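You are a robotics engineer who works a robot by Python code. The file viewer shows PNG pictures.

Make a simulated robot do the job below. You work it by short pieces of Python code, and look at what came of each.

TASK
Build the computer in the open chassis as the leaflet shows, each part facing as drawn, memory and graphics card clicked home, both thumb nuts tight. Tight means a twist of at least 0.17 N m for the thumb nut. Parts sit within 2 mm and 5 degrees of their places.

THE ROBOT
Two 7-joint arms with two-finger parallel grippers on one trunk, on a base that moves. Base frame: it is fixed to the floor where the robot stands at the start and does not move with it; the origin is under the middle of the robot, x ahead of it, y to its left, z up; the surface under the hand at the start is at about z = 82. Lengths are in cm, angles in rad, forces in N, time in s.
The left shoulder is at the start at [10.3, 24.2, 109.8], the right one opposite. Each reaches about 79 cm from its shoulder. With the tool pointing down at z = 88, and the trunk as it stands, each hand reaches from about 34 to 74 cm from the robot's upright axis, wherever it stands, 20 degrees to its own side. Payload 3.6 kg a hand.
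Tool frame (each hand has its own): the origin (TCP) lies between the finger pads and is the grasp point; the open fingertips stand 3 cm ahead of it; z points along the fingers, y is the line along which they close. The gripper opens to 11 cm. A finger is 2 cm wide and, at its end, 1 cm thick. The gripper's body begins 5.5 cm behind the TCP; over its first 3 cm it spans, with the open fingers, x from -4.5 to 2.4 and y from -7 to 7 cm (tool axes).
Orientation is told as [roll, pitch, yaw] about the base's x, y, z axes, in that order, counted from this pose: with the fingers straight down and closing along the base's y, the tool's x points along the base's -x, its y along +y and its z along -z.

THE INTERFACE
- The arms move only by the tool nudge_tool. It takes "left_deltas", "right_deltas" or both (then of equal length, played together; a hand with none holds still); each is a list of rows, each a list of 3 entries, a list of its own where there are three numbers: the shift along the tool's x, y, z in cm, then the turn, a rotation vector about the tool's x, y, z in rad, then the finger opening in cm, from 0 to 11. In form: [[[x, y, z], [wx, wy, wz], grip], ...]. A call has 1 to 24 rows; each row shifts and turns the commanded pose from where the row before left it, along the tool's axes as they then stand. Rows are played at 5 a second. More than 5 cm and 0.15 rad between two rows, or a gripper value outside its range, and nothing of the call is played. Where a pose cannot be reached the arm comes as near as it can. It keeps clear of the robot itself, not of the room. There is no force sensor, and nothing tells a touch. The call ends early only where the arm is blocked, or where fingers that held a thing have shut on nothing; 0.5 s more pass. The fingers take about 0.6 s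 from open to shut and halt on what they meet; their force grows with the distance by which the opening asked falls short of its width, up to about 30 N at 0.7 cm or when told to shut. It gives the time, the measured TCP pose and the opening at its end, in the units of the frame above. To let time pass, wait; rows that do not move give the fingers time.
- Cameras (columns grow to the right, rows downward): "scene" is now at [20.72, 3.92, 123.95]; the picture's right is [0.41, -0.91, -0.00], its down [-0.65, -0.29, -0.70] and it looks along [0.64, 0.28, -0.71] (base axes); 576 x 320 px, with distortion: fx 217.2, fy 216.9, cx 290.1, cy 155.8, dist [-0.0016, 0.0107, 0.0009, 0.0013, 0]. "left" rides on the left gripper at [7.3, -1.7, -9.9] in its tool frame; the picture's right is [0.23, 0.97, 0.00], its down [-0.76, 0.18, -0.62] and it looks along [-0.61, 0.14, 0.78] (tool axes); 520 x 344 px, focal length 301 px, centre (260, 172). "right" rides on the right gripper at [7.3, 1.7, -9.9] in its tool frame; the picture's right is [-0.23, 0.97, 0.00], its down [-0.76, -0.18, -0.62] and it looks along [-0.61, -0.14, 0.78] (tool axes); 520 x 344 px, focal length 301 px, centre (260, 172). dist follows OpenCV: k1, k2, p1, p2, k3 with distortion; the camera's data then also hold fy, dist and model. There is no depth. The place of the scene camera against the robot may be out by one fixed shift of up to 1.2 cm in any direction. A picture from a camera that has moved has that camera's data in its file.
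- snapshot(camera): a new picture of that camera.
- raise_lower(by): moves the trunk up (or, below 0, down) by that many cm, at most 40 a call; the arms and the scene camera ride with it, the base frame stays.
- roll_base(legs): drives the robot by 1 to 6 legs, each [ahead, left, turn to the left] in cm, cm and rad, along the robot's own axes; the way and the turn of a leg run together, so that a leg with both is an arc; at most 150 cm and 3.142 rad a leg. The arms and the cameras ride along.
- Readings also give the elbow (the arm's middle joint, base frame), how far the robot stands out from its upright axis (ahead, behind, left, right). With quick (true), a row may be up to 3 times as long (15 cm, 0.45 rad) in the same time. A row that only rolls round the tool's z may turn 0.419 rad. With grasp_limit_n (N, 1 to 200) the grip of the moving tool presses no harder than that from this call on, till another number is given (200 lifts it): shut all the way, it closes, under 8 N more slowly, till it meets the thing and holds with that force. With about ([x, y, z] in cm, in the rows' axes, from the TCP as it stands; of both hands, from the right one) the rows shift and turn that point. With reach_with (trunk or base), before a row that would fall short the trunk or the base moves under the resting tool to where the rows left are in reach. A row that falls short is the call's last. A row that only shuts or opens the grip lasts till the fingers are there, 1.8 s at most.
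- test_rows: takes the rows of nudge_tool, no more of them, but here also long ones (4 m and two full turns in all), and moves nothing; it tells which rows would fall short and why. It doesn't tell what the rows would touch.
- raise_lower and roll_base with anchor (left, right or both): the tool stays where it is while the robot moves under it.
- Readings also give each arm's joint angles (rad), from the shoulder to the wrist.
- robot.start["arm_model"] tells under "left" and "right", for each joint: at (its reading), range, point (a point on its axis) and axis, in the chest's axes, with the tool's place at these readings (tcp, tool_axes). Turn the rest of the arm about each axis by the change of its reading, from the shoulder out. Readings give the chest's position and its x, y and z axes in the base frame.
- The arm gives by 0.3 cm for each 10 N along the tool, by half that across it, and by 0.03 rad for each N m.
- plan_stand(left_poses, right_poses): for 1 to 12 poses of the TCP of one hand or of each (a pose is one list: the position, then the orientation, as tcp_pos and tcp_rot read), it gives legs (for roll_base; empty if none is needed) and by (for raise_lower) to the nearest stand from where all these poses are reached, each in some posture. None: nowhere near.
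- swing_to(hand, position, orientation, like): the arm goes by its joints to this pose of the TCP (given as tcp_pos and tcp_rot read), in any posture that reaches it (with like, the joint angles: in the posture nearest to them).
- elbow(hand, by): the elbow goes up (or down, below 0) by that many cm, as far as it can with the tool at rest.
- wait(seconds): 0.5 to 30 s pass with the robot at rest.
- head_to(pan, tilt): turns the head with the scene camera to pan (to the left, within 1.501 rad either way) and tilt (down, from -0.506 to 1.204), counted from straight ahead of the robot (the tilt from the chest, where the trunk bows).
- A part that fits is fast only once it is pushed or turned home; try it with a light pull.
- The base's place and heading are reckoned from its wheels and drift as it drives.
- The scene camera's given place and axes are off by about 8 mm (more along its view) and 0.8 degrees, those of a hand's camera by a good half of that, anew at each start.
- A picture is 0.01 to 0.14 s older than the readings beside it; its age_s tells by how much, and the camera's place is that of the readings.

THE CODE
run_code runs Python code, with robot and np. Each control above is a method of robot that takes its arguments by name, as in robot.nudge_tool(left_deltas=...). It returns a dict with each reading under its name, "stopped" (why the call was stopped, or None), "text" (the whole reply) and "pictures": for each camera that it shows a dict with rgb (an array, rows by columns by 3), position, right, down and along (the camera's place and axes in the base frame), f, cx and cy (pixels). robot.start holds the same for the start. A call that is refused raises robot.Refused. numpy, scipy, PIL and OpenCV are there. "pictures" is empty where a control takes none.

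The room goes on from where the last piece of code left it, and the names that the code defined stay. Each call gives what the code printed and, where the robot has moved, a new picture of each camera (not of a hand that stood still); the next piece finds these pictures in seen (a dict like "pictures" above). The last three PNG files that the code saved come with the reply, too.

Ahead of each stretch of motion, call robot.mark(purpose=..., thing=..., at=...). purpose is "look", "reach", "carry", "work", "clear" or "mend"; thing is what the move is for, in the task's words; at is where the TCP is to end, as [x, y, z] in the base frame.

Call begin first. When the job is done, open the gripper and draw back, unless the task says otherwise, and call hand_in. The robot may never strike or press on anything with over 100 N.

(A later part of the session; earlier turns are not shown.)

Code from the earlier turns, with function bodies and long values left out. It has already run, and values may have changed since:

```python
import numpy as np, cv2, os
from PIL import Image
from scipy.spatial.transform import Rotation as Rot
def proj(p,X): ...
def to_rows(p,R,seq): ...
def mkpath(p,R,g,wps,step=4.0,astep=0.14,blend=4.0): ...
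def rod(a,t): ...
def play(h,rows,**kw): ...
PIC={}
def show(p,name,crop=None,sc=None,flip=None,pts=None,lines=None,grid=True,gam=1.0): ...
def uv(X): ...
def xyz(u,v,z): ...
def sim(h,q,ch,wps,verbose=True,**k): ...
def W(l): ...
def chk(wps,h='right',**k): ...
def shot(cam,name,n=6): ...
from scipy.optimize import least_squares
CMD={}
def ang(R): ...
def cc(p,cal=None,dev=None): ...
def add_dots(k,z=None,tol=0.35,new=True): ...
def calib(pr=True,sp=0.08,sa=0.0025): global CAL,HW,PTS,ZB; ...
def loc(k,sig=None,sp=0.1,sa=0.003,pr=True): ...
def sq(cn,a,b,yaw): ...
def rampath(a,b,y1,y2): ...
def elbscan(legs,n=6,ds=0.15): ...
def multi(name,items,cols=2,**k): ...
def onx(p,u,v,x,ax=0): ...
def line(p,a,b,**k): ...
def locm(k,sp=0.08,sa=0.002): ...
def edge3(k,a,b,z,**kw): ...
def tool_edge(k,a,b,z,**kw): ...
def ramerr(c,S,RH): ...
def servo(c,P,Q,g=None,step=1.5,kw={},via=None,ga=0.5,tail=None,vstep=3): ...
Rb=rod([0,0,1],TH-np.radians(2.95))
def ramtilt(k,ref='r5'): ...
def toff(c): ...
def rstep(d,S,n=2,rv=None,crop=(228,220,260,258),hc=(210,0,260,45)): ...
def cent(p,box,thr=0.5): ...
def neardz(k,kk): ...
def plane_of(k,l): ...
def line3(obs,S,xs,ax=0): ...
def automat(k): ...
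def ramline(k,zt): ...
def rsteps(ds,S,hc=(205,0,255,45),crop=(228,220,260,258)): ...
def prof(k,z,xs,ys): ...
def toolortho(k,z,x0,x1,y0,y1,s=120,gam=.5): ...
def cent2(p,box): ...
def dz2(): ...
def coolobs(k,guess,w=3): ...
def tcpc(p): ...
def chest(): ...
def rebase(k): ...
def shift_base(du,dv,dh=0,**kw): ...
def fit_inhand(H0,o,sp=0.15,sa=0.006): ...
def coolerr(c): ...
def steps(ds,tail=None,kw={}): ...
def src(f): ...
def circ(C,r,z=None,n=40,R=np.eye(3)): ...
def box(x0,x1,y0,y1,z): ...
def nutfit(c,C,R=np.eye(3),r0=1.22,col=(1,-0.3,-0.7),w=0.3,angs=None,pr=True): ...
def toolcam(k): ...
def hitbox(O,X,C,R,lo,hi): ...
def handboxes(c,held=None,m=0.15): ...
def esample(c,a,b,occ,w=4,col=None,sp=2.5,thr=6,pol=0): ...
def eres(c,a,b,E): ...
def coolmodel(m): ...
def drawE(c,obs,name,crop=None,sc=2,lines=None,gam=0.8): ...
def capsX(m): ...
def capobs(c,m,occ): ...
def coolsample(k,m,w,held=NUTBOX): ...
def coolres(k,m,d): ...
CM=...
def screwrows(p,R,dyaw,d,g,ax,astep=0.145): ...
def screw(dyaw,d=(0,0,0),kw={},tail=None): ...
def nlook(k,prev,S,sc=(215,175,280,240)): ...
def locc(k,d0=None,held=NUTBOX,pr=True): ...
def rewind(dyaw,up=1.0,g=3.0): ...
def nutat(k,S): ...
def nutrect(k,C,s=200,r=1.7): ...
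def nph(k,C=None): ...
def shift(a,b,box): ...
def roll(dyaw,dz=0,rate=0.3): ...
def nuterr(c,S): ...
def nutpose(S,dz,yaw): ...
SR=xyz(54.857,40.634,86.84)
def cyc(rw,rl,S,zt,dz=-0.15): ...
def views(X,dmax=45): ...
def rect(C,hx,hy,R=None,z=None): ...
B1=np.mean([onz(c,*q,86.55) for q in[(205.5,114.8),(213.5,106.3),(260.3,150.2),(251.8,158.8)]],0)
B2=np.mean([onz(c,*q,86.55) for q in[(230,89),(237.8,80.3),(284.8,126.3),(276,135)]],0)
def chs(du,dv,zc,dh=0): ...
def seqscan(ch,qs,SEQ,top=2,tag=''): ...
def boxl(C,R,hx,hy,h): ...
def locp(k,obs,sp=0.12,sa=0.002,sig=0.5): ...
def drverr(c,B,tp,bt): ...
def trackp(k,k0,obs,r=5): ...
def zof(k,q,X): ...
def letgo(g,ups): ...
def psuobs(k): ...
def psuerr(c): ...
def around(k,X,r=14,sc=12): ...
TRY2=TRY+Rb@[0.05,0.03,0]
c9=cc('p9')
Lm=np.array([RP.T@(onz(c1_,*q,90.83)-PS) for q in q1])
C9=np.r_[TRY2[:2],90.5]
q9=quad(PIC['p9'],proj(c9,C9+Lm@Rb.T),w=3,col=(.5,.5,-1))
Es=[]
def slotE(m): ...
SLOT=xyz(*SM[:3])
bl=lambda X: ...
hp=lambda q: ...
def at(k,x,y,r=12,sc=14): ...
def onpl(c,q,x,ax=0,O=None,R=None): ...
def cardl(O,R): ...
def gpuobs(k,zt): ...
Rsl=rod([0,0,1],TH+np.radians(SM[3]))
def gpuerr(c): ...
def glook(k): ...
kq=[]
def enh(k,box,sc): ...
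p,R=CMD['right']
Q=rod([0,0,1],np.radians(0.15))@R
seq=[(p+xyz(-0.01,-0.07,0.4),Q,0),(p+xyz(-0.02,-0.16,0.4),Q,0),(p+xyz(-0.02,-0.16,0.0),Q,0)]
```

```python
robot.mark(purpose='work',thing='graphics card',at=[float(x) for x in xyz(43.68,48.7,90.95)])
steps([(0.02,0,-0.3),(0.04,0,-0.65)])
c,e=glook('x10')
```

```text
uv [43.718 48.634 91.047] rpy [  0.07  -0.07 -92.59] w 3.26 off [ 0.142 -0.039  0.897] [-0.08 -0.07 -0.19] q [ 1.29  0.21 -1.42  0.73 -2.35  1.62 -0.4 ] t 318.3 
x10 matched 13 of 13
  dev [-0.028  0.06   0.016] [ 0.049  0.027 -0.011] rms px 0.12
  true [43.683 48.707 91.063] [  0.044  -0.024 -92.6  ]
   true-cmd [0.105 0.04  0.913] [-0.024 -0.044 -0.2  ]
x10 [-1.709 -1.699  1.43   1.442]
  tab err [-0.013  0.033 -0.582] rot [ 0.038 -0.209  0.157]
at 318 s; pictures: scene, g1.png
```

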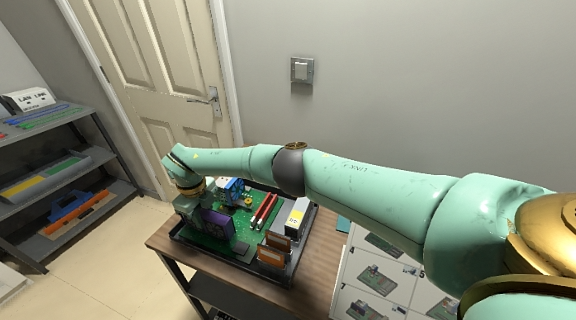

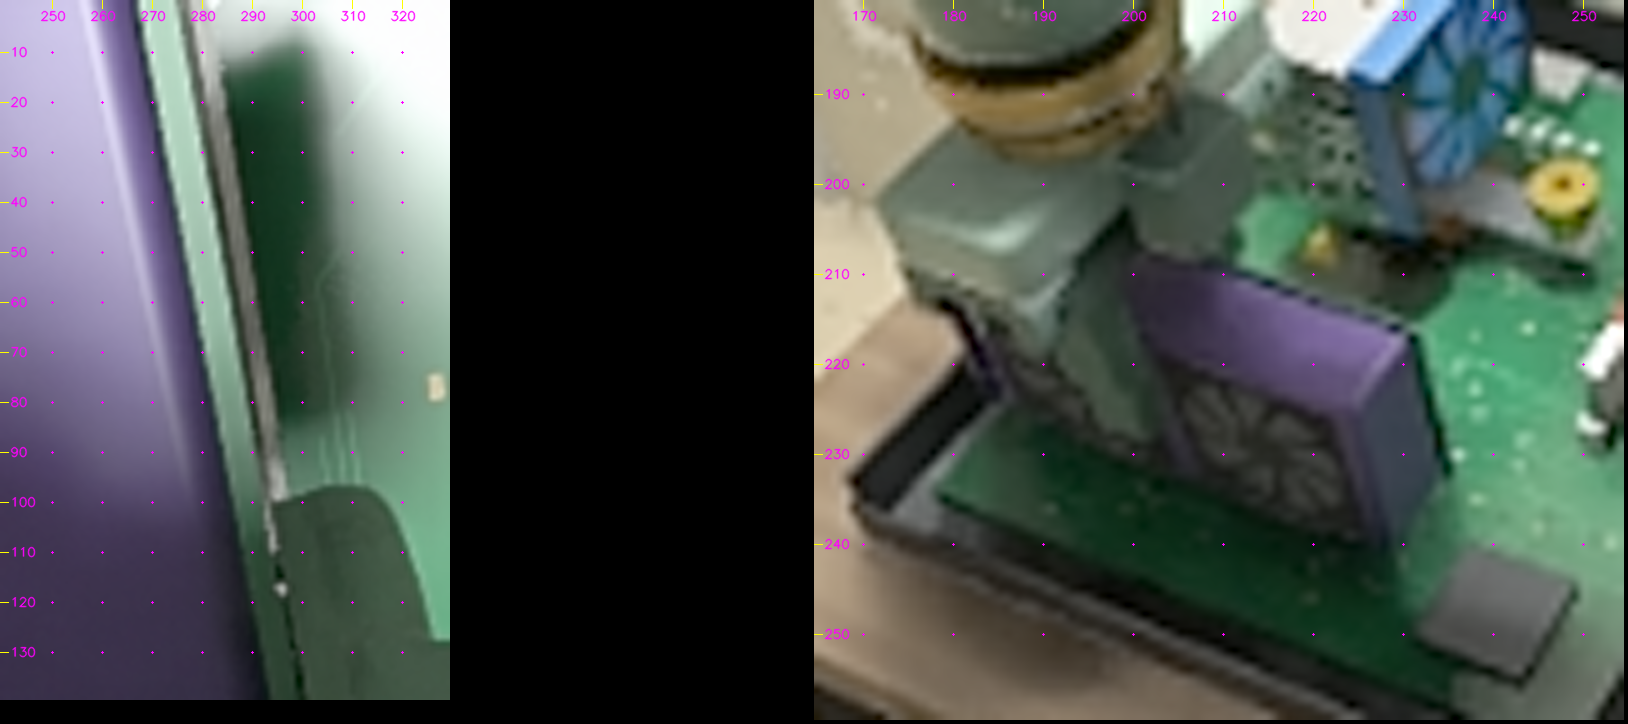

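```python
steps([(0,0,-0.22),(0,0,-0.45)])
c,e=glook('x11')
print(shift('sx10','sx11',(214,210,236,232)),shift('sx10','sx11',(236,236,256,256)),shift('sx9','sx10',(214,210,236,232)),shift('sx9','sx10',(236,236,256,256)))
```

```text
uv [43.72  48.634 91.047] rpy [  0.08  -0.07 -92.59] w 3.26 off [ 0.143 -0.039  1.347] [-0.08 -0.08 -0.19] q [ 1.29  0.2  -1.42  0.71 -2.34  1.62 -0.41] t 318.9 
x11 matched 13 of 13
  dev [-0.029  0.061  0.016] [ 0.049  0.03  -0.011] rms px 0.12
  true [43.683 48.708 91.063] [  0.051  -0.026 -92.601]
   true-cmd [0.105 0.041 1.363] [-0.026 -0.052 -0.201]
x11 [-1.709 -1.701  1.431  1.442]
  tab err [-0.012  0.034 -0.581] rot [ 0.037 -0.216  0.157]
(array([-0.157, -0.018]), np.float64(0.108)) (array([-0.2  , -0.127]), np.float64(0.123)) (array([-0.127,  0.064]), np.float64(0.167)) (array([-0.121, -0.08 ]), np.float64(0.124))
at 319 s; pictures: scene, g1.png
```

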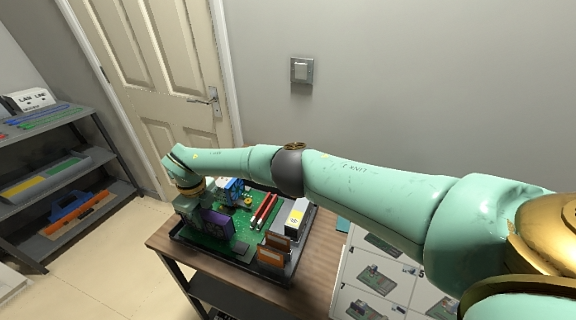

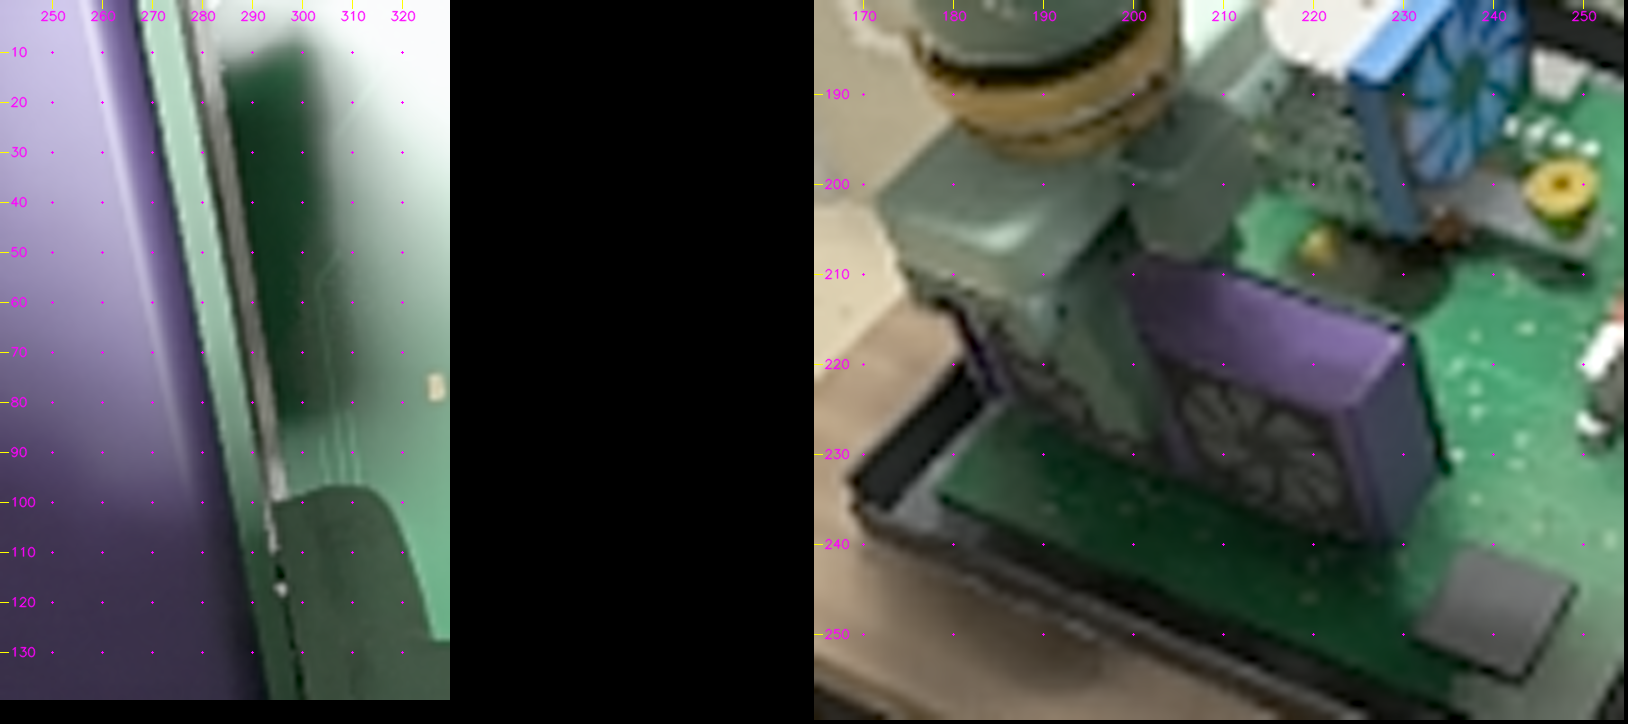

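```python
steps([(0,0,0.7),(0,0,1.3),(0,0,1.72)])
c,e=glook('x12')
```

```text
uv [43.719 48.634 91.047] rpy [  0.08  -0.08 -92.59] w 3.26 off [ 0.143 -0.039 -0.373] [-0.08 -0.08 -0.19] q [ 1.29  0.23 -1.43  0.77 -2.35  1.63 -0.38] t 319.8 
x12 matched 13 of 13
  dev [-0.027  0.063  0.016] [ 0.047  0.027 -0.012] rms px 0.12
  true [43.685 48.709 91.063] [  0.051  -0.03  -92.601]
   true-cmd [ 0.106  0.041 -0.357] [-0.029 -0.052 -0.201]
x12 [-1.71  -1.697  1.431  1.442]
  tab err [-0.01   0.034 -0.581] rot [ 0.033 -0.216  0.156]
at 320 s; pictures: scene, left, g1.png
```

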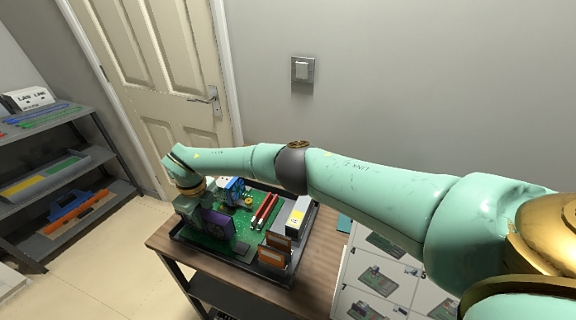

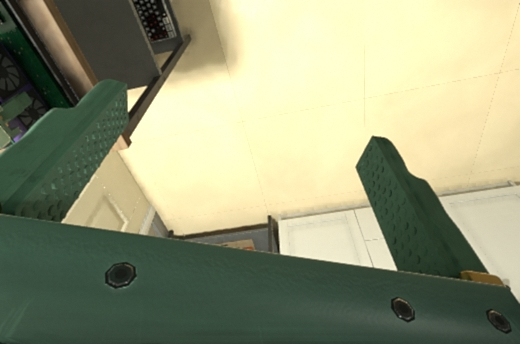

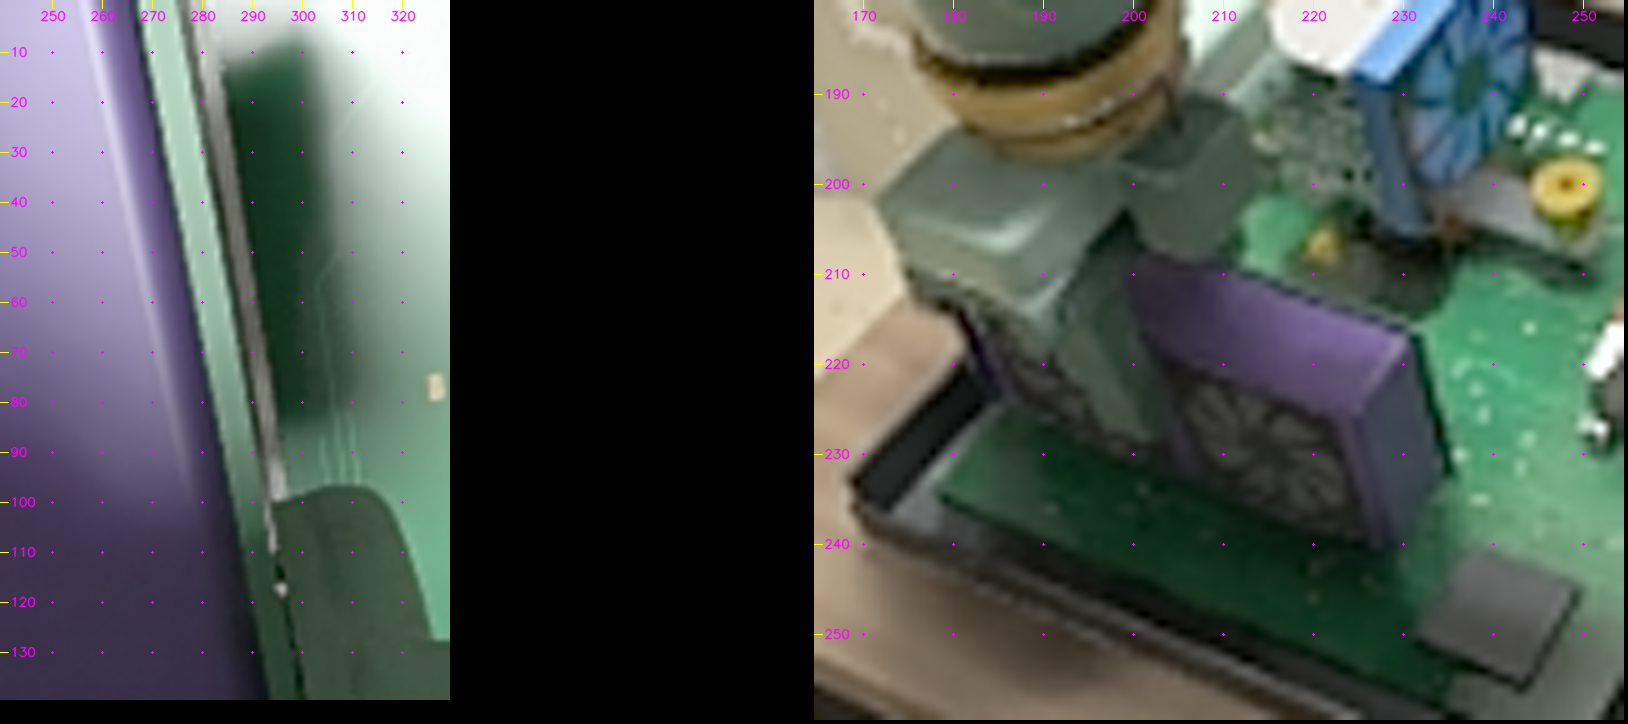

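```python
robot.mark(purpose='clear',thing='graphics card',at=[float(x) for x in xyz(42.5,48,112)])
p,R=CMD['right'];p1=p+xyz(0.08,0.03,-0.35);P_=uv(p1)
wp=W([(P_[0],P_[1],97,267.4,5.5,2.5),(42.5,48,112,267.4,9)]);chk(wp);assert sim.res[:,2].max()<0.3
seq=[(p1,R,0)];rows=to_rows(p,R,seq)+[[[0,0,0],[0,0,0],5.5]]
seq=mkpath(p1,R,5.5,wp,step=4);CMD['right']=seq[-1][:2];play('right',rows+to_rows(p1,R,seq))
shot('right','y1');c=loc('y1')
Gf=SLOT+Rsl@[0,-9.17,7.92]
show(c,'g1.png',sc=2.5,lines=cardl(Gf,Rsl)[:2]+[rect(TRY2,7.5,2.02,z=90.5)]+[rect(B,.35,3.5,z=92.42) for B in(B1,B2)]+[np.array(e) for e in coolmodel(CM)[0][:4]]+[circ(SR,1.22,87.71)],gam=0.8)
shot('scene','sy1');show(PIC['sy1'],'g2.png',(130,130,400,310),5,gam=0.8)
```

```text
rows 7 clear 10.4 lim 0.51 err 0.00 dq 0.07 q [ 1.671  0.355 -1.473  1.091 -2.297  2.058 -0.4  ] elb [ 46.706  19.497 128.192]
uv [ 42.155  48.253 111.957] rpy [  0.01   0.02 -92.53] w 8.96 off [-0.345  0.253 -0.043] [ 0.02 -0.01  0.07] q [ 1.66  0.35 -1.46  1.08 -2.31  2.06 -0.4 ] t 322.3 
y1 matched 13 of 13
  dev [ 0.001 -0.021 -0.021] [-0.054 -0.019 -0.106] rms px 0.11
  true [ 42.161  48.217 111.936] [  0.027  -0.03  -92.632]
at 322 s; pictures: scene, right, g1.png, g2.png
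```

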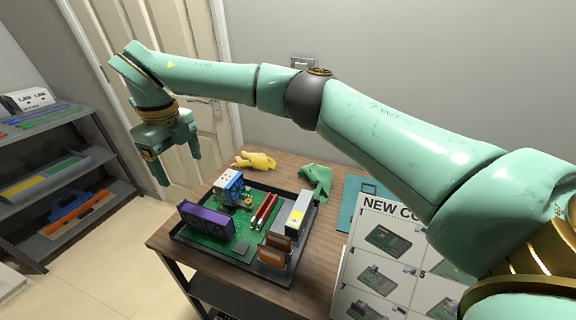

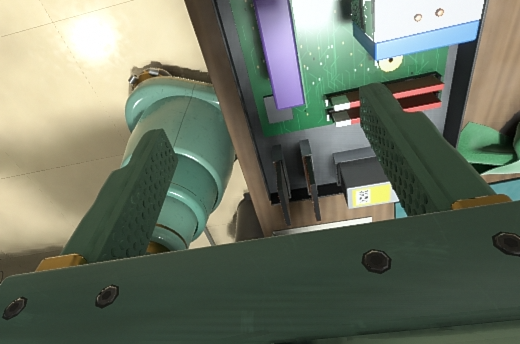

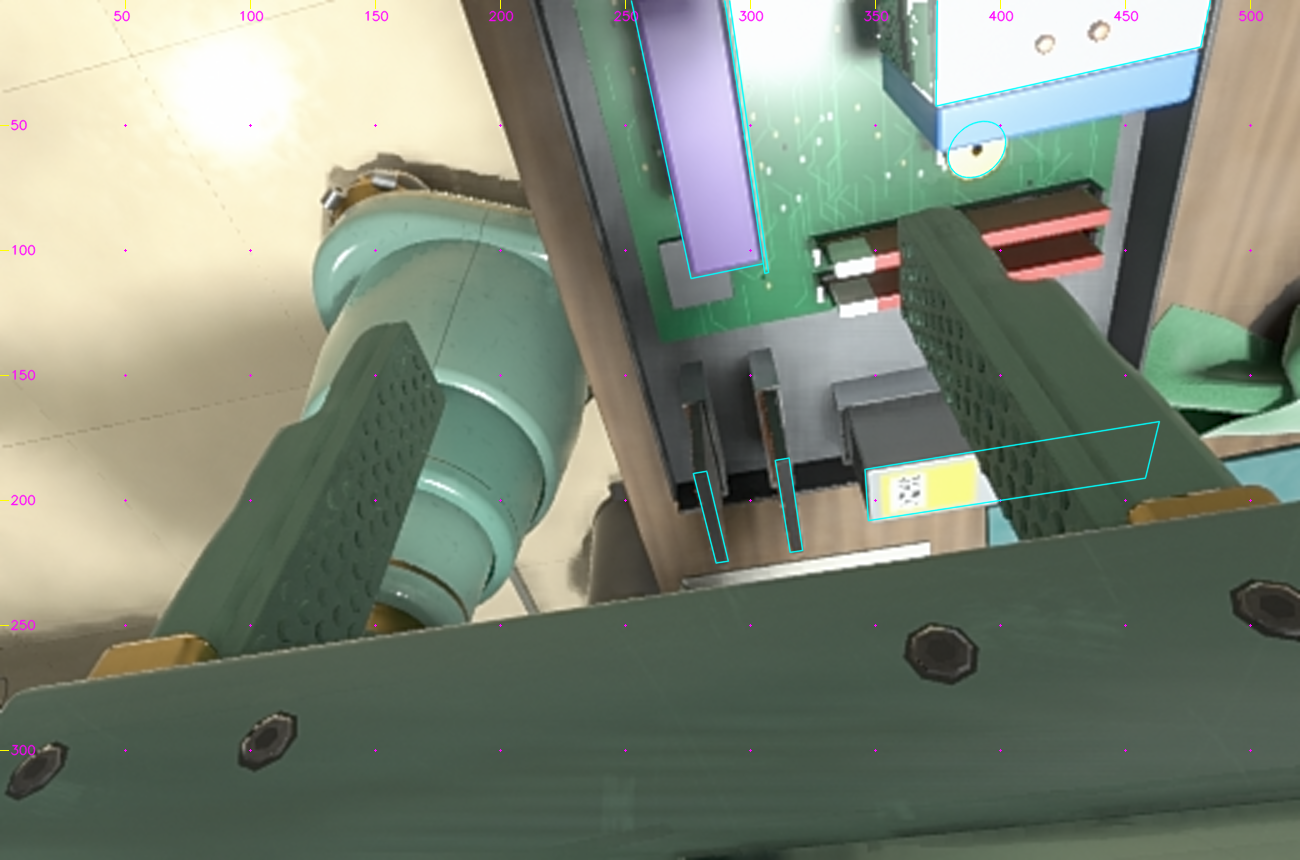

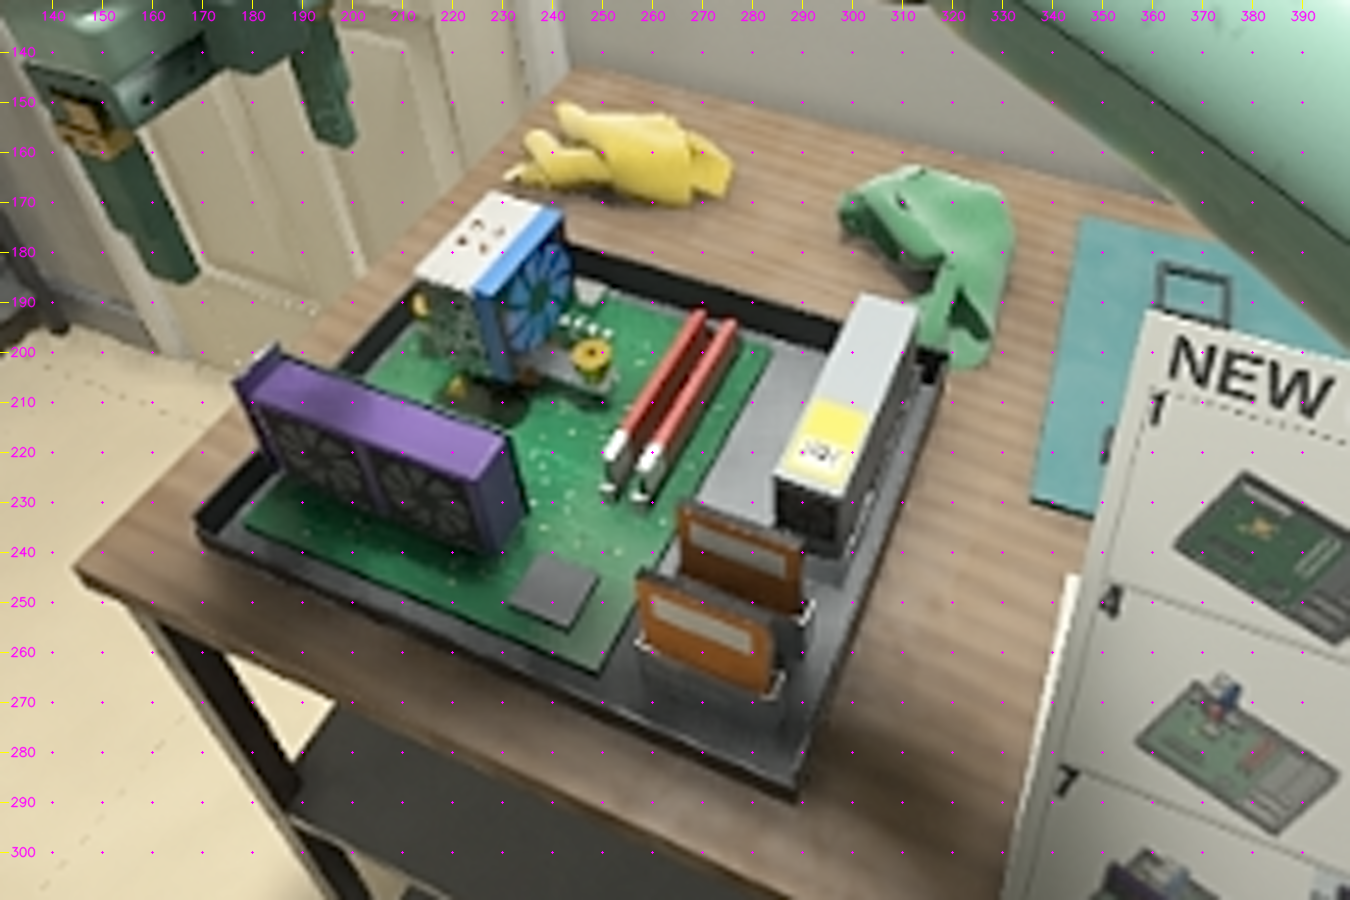

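```python
cy=cc('y1')
Ey=[(np.array(a,float),np.array(b,float)) for a,b in[((-7.3,2.03,0),(-2,2.03,0)),((-7.5,1.8,0),(-7.5,-1.8,0)),((-7.3,-2.03,0),(-2,-2.03,0))]]
qy=proj(cy,C9+Lm@Rb.T);ly=[]
for i,j in((0,1),(3,2),(0,3)):
    ly.append((Lm[i],Lm[j],esample(cy,C9+Rb@Lm[i],C9+Rb@Lm[j],handboxes(cy),w=2.5,col=(.5,.5,-1),thr=3)))
def res2(x):
    R=Rb@Rot.from_rotvec(x[3:]).as_matrix();C=C9+Rb@x[:3];bot=x[:3]-(Rb.T@R)[:,2]*8.1
    return np.r_[(proj(c9,C+Lm@R.T)-q9).ravel()/0.25,np.concatenate([eres(c9,C+R@a,C+R@b,E)/0.4/np.sqrt(len(E)/6) for a,b,E in Es]),np.concatenate([eres(cy,C+R@a,C+R@b,E)/0.4/np.sqrt(len(E)/4) for a,b,E in ly if len(E)>2]),bot[:2]/0.07]
s=least_squares(res2,np.zeros(6),x_scale='jac',loss='soft_l1');print('psu',s.x[:3],np.degrees(s.x[3:]),s.cost)
print('leaflet shift',shift('sp9','sy1',(352,186,385,215)),'table',shift('sp9','sy1',(140,235,165,255)))
o=show(PIC['leaf1'],None,(345,0,515,95),7,grid=False,gam=0.7)[::-1,::-1];o2=show(PIC['leaf1'],None,(165,140,335,255),7,grid=False,gam=0.7)[::-1,::-1]
Image.fromarray(np.vstack([o,o2])).save('g1.png')
show(cy,'g2.png',(315,55,455,135),9,gam=0.8)
```

```text
psu [0.017 0.01  0.068] [ 0.122  0.173 -0.192] 15.709489402761164
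leaflet shift (array([-0.202, -0.006]), np.float64(0.141)) table (array([0.362, 0.059]), np.float64(0.327))
at 322 s; pictures: g1.png, g2.png
```

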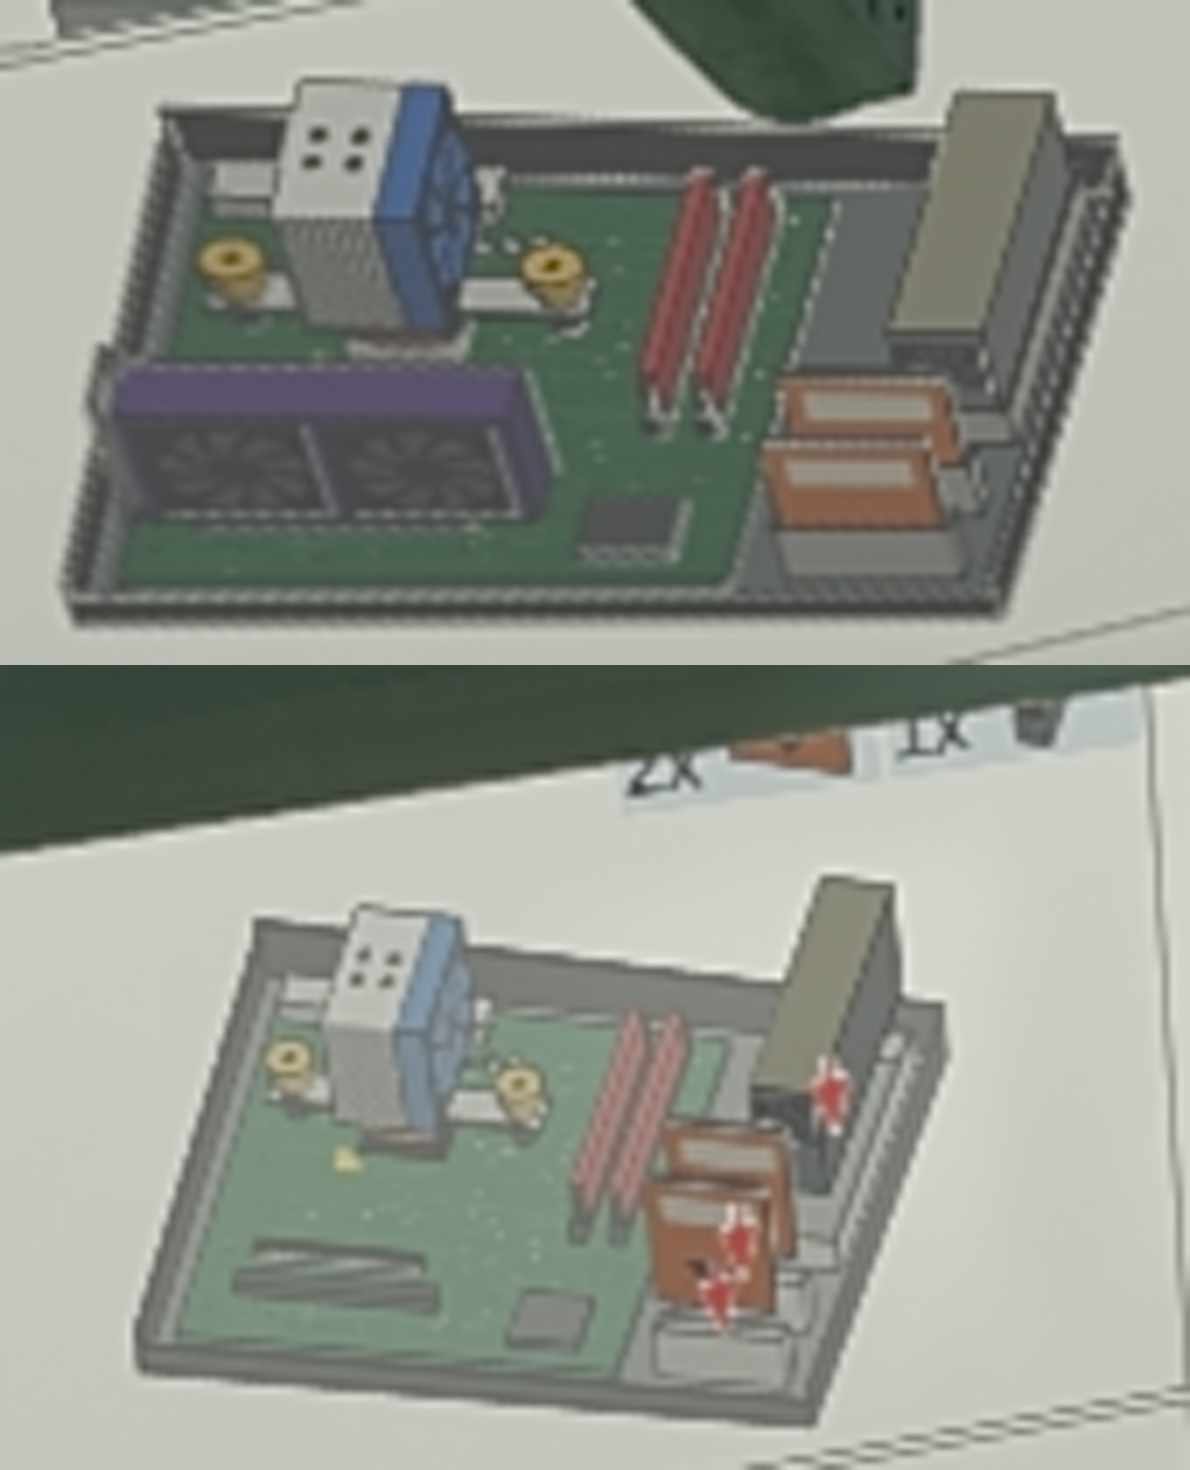

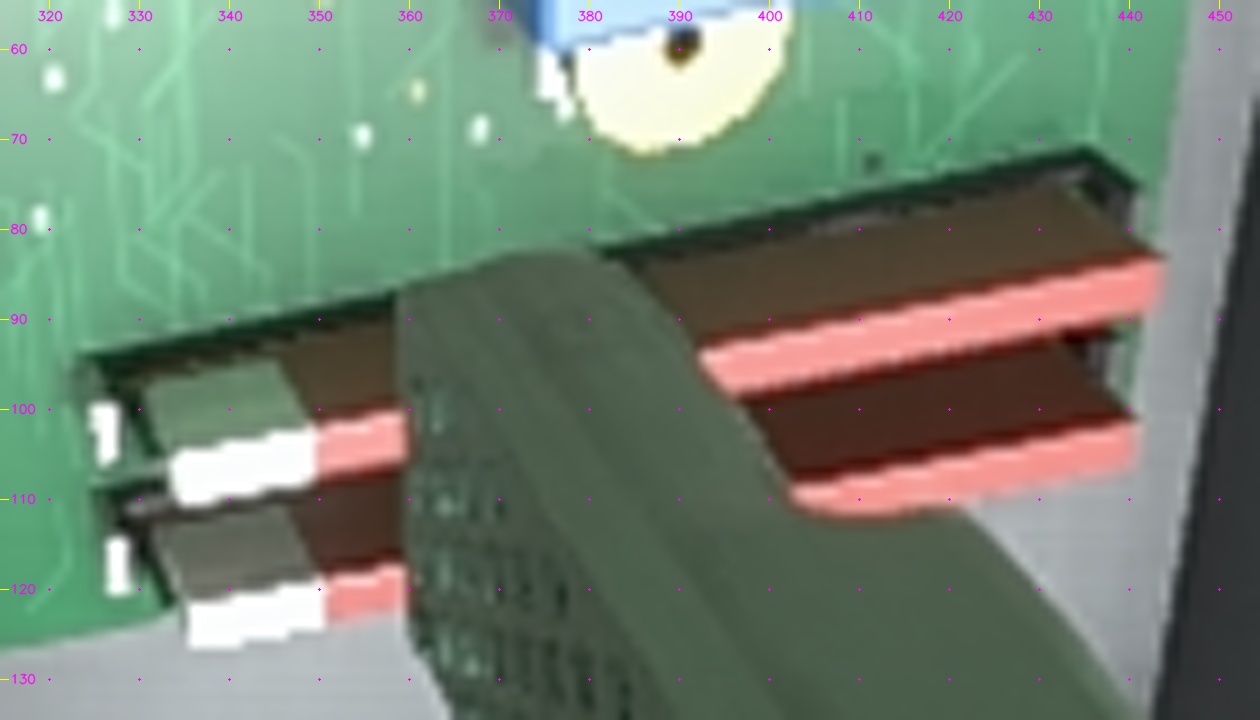

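Request:
hand_in()

```text
Handed in.
```

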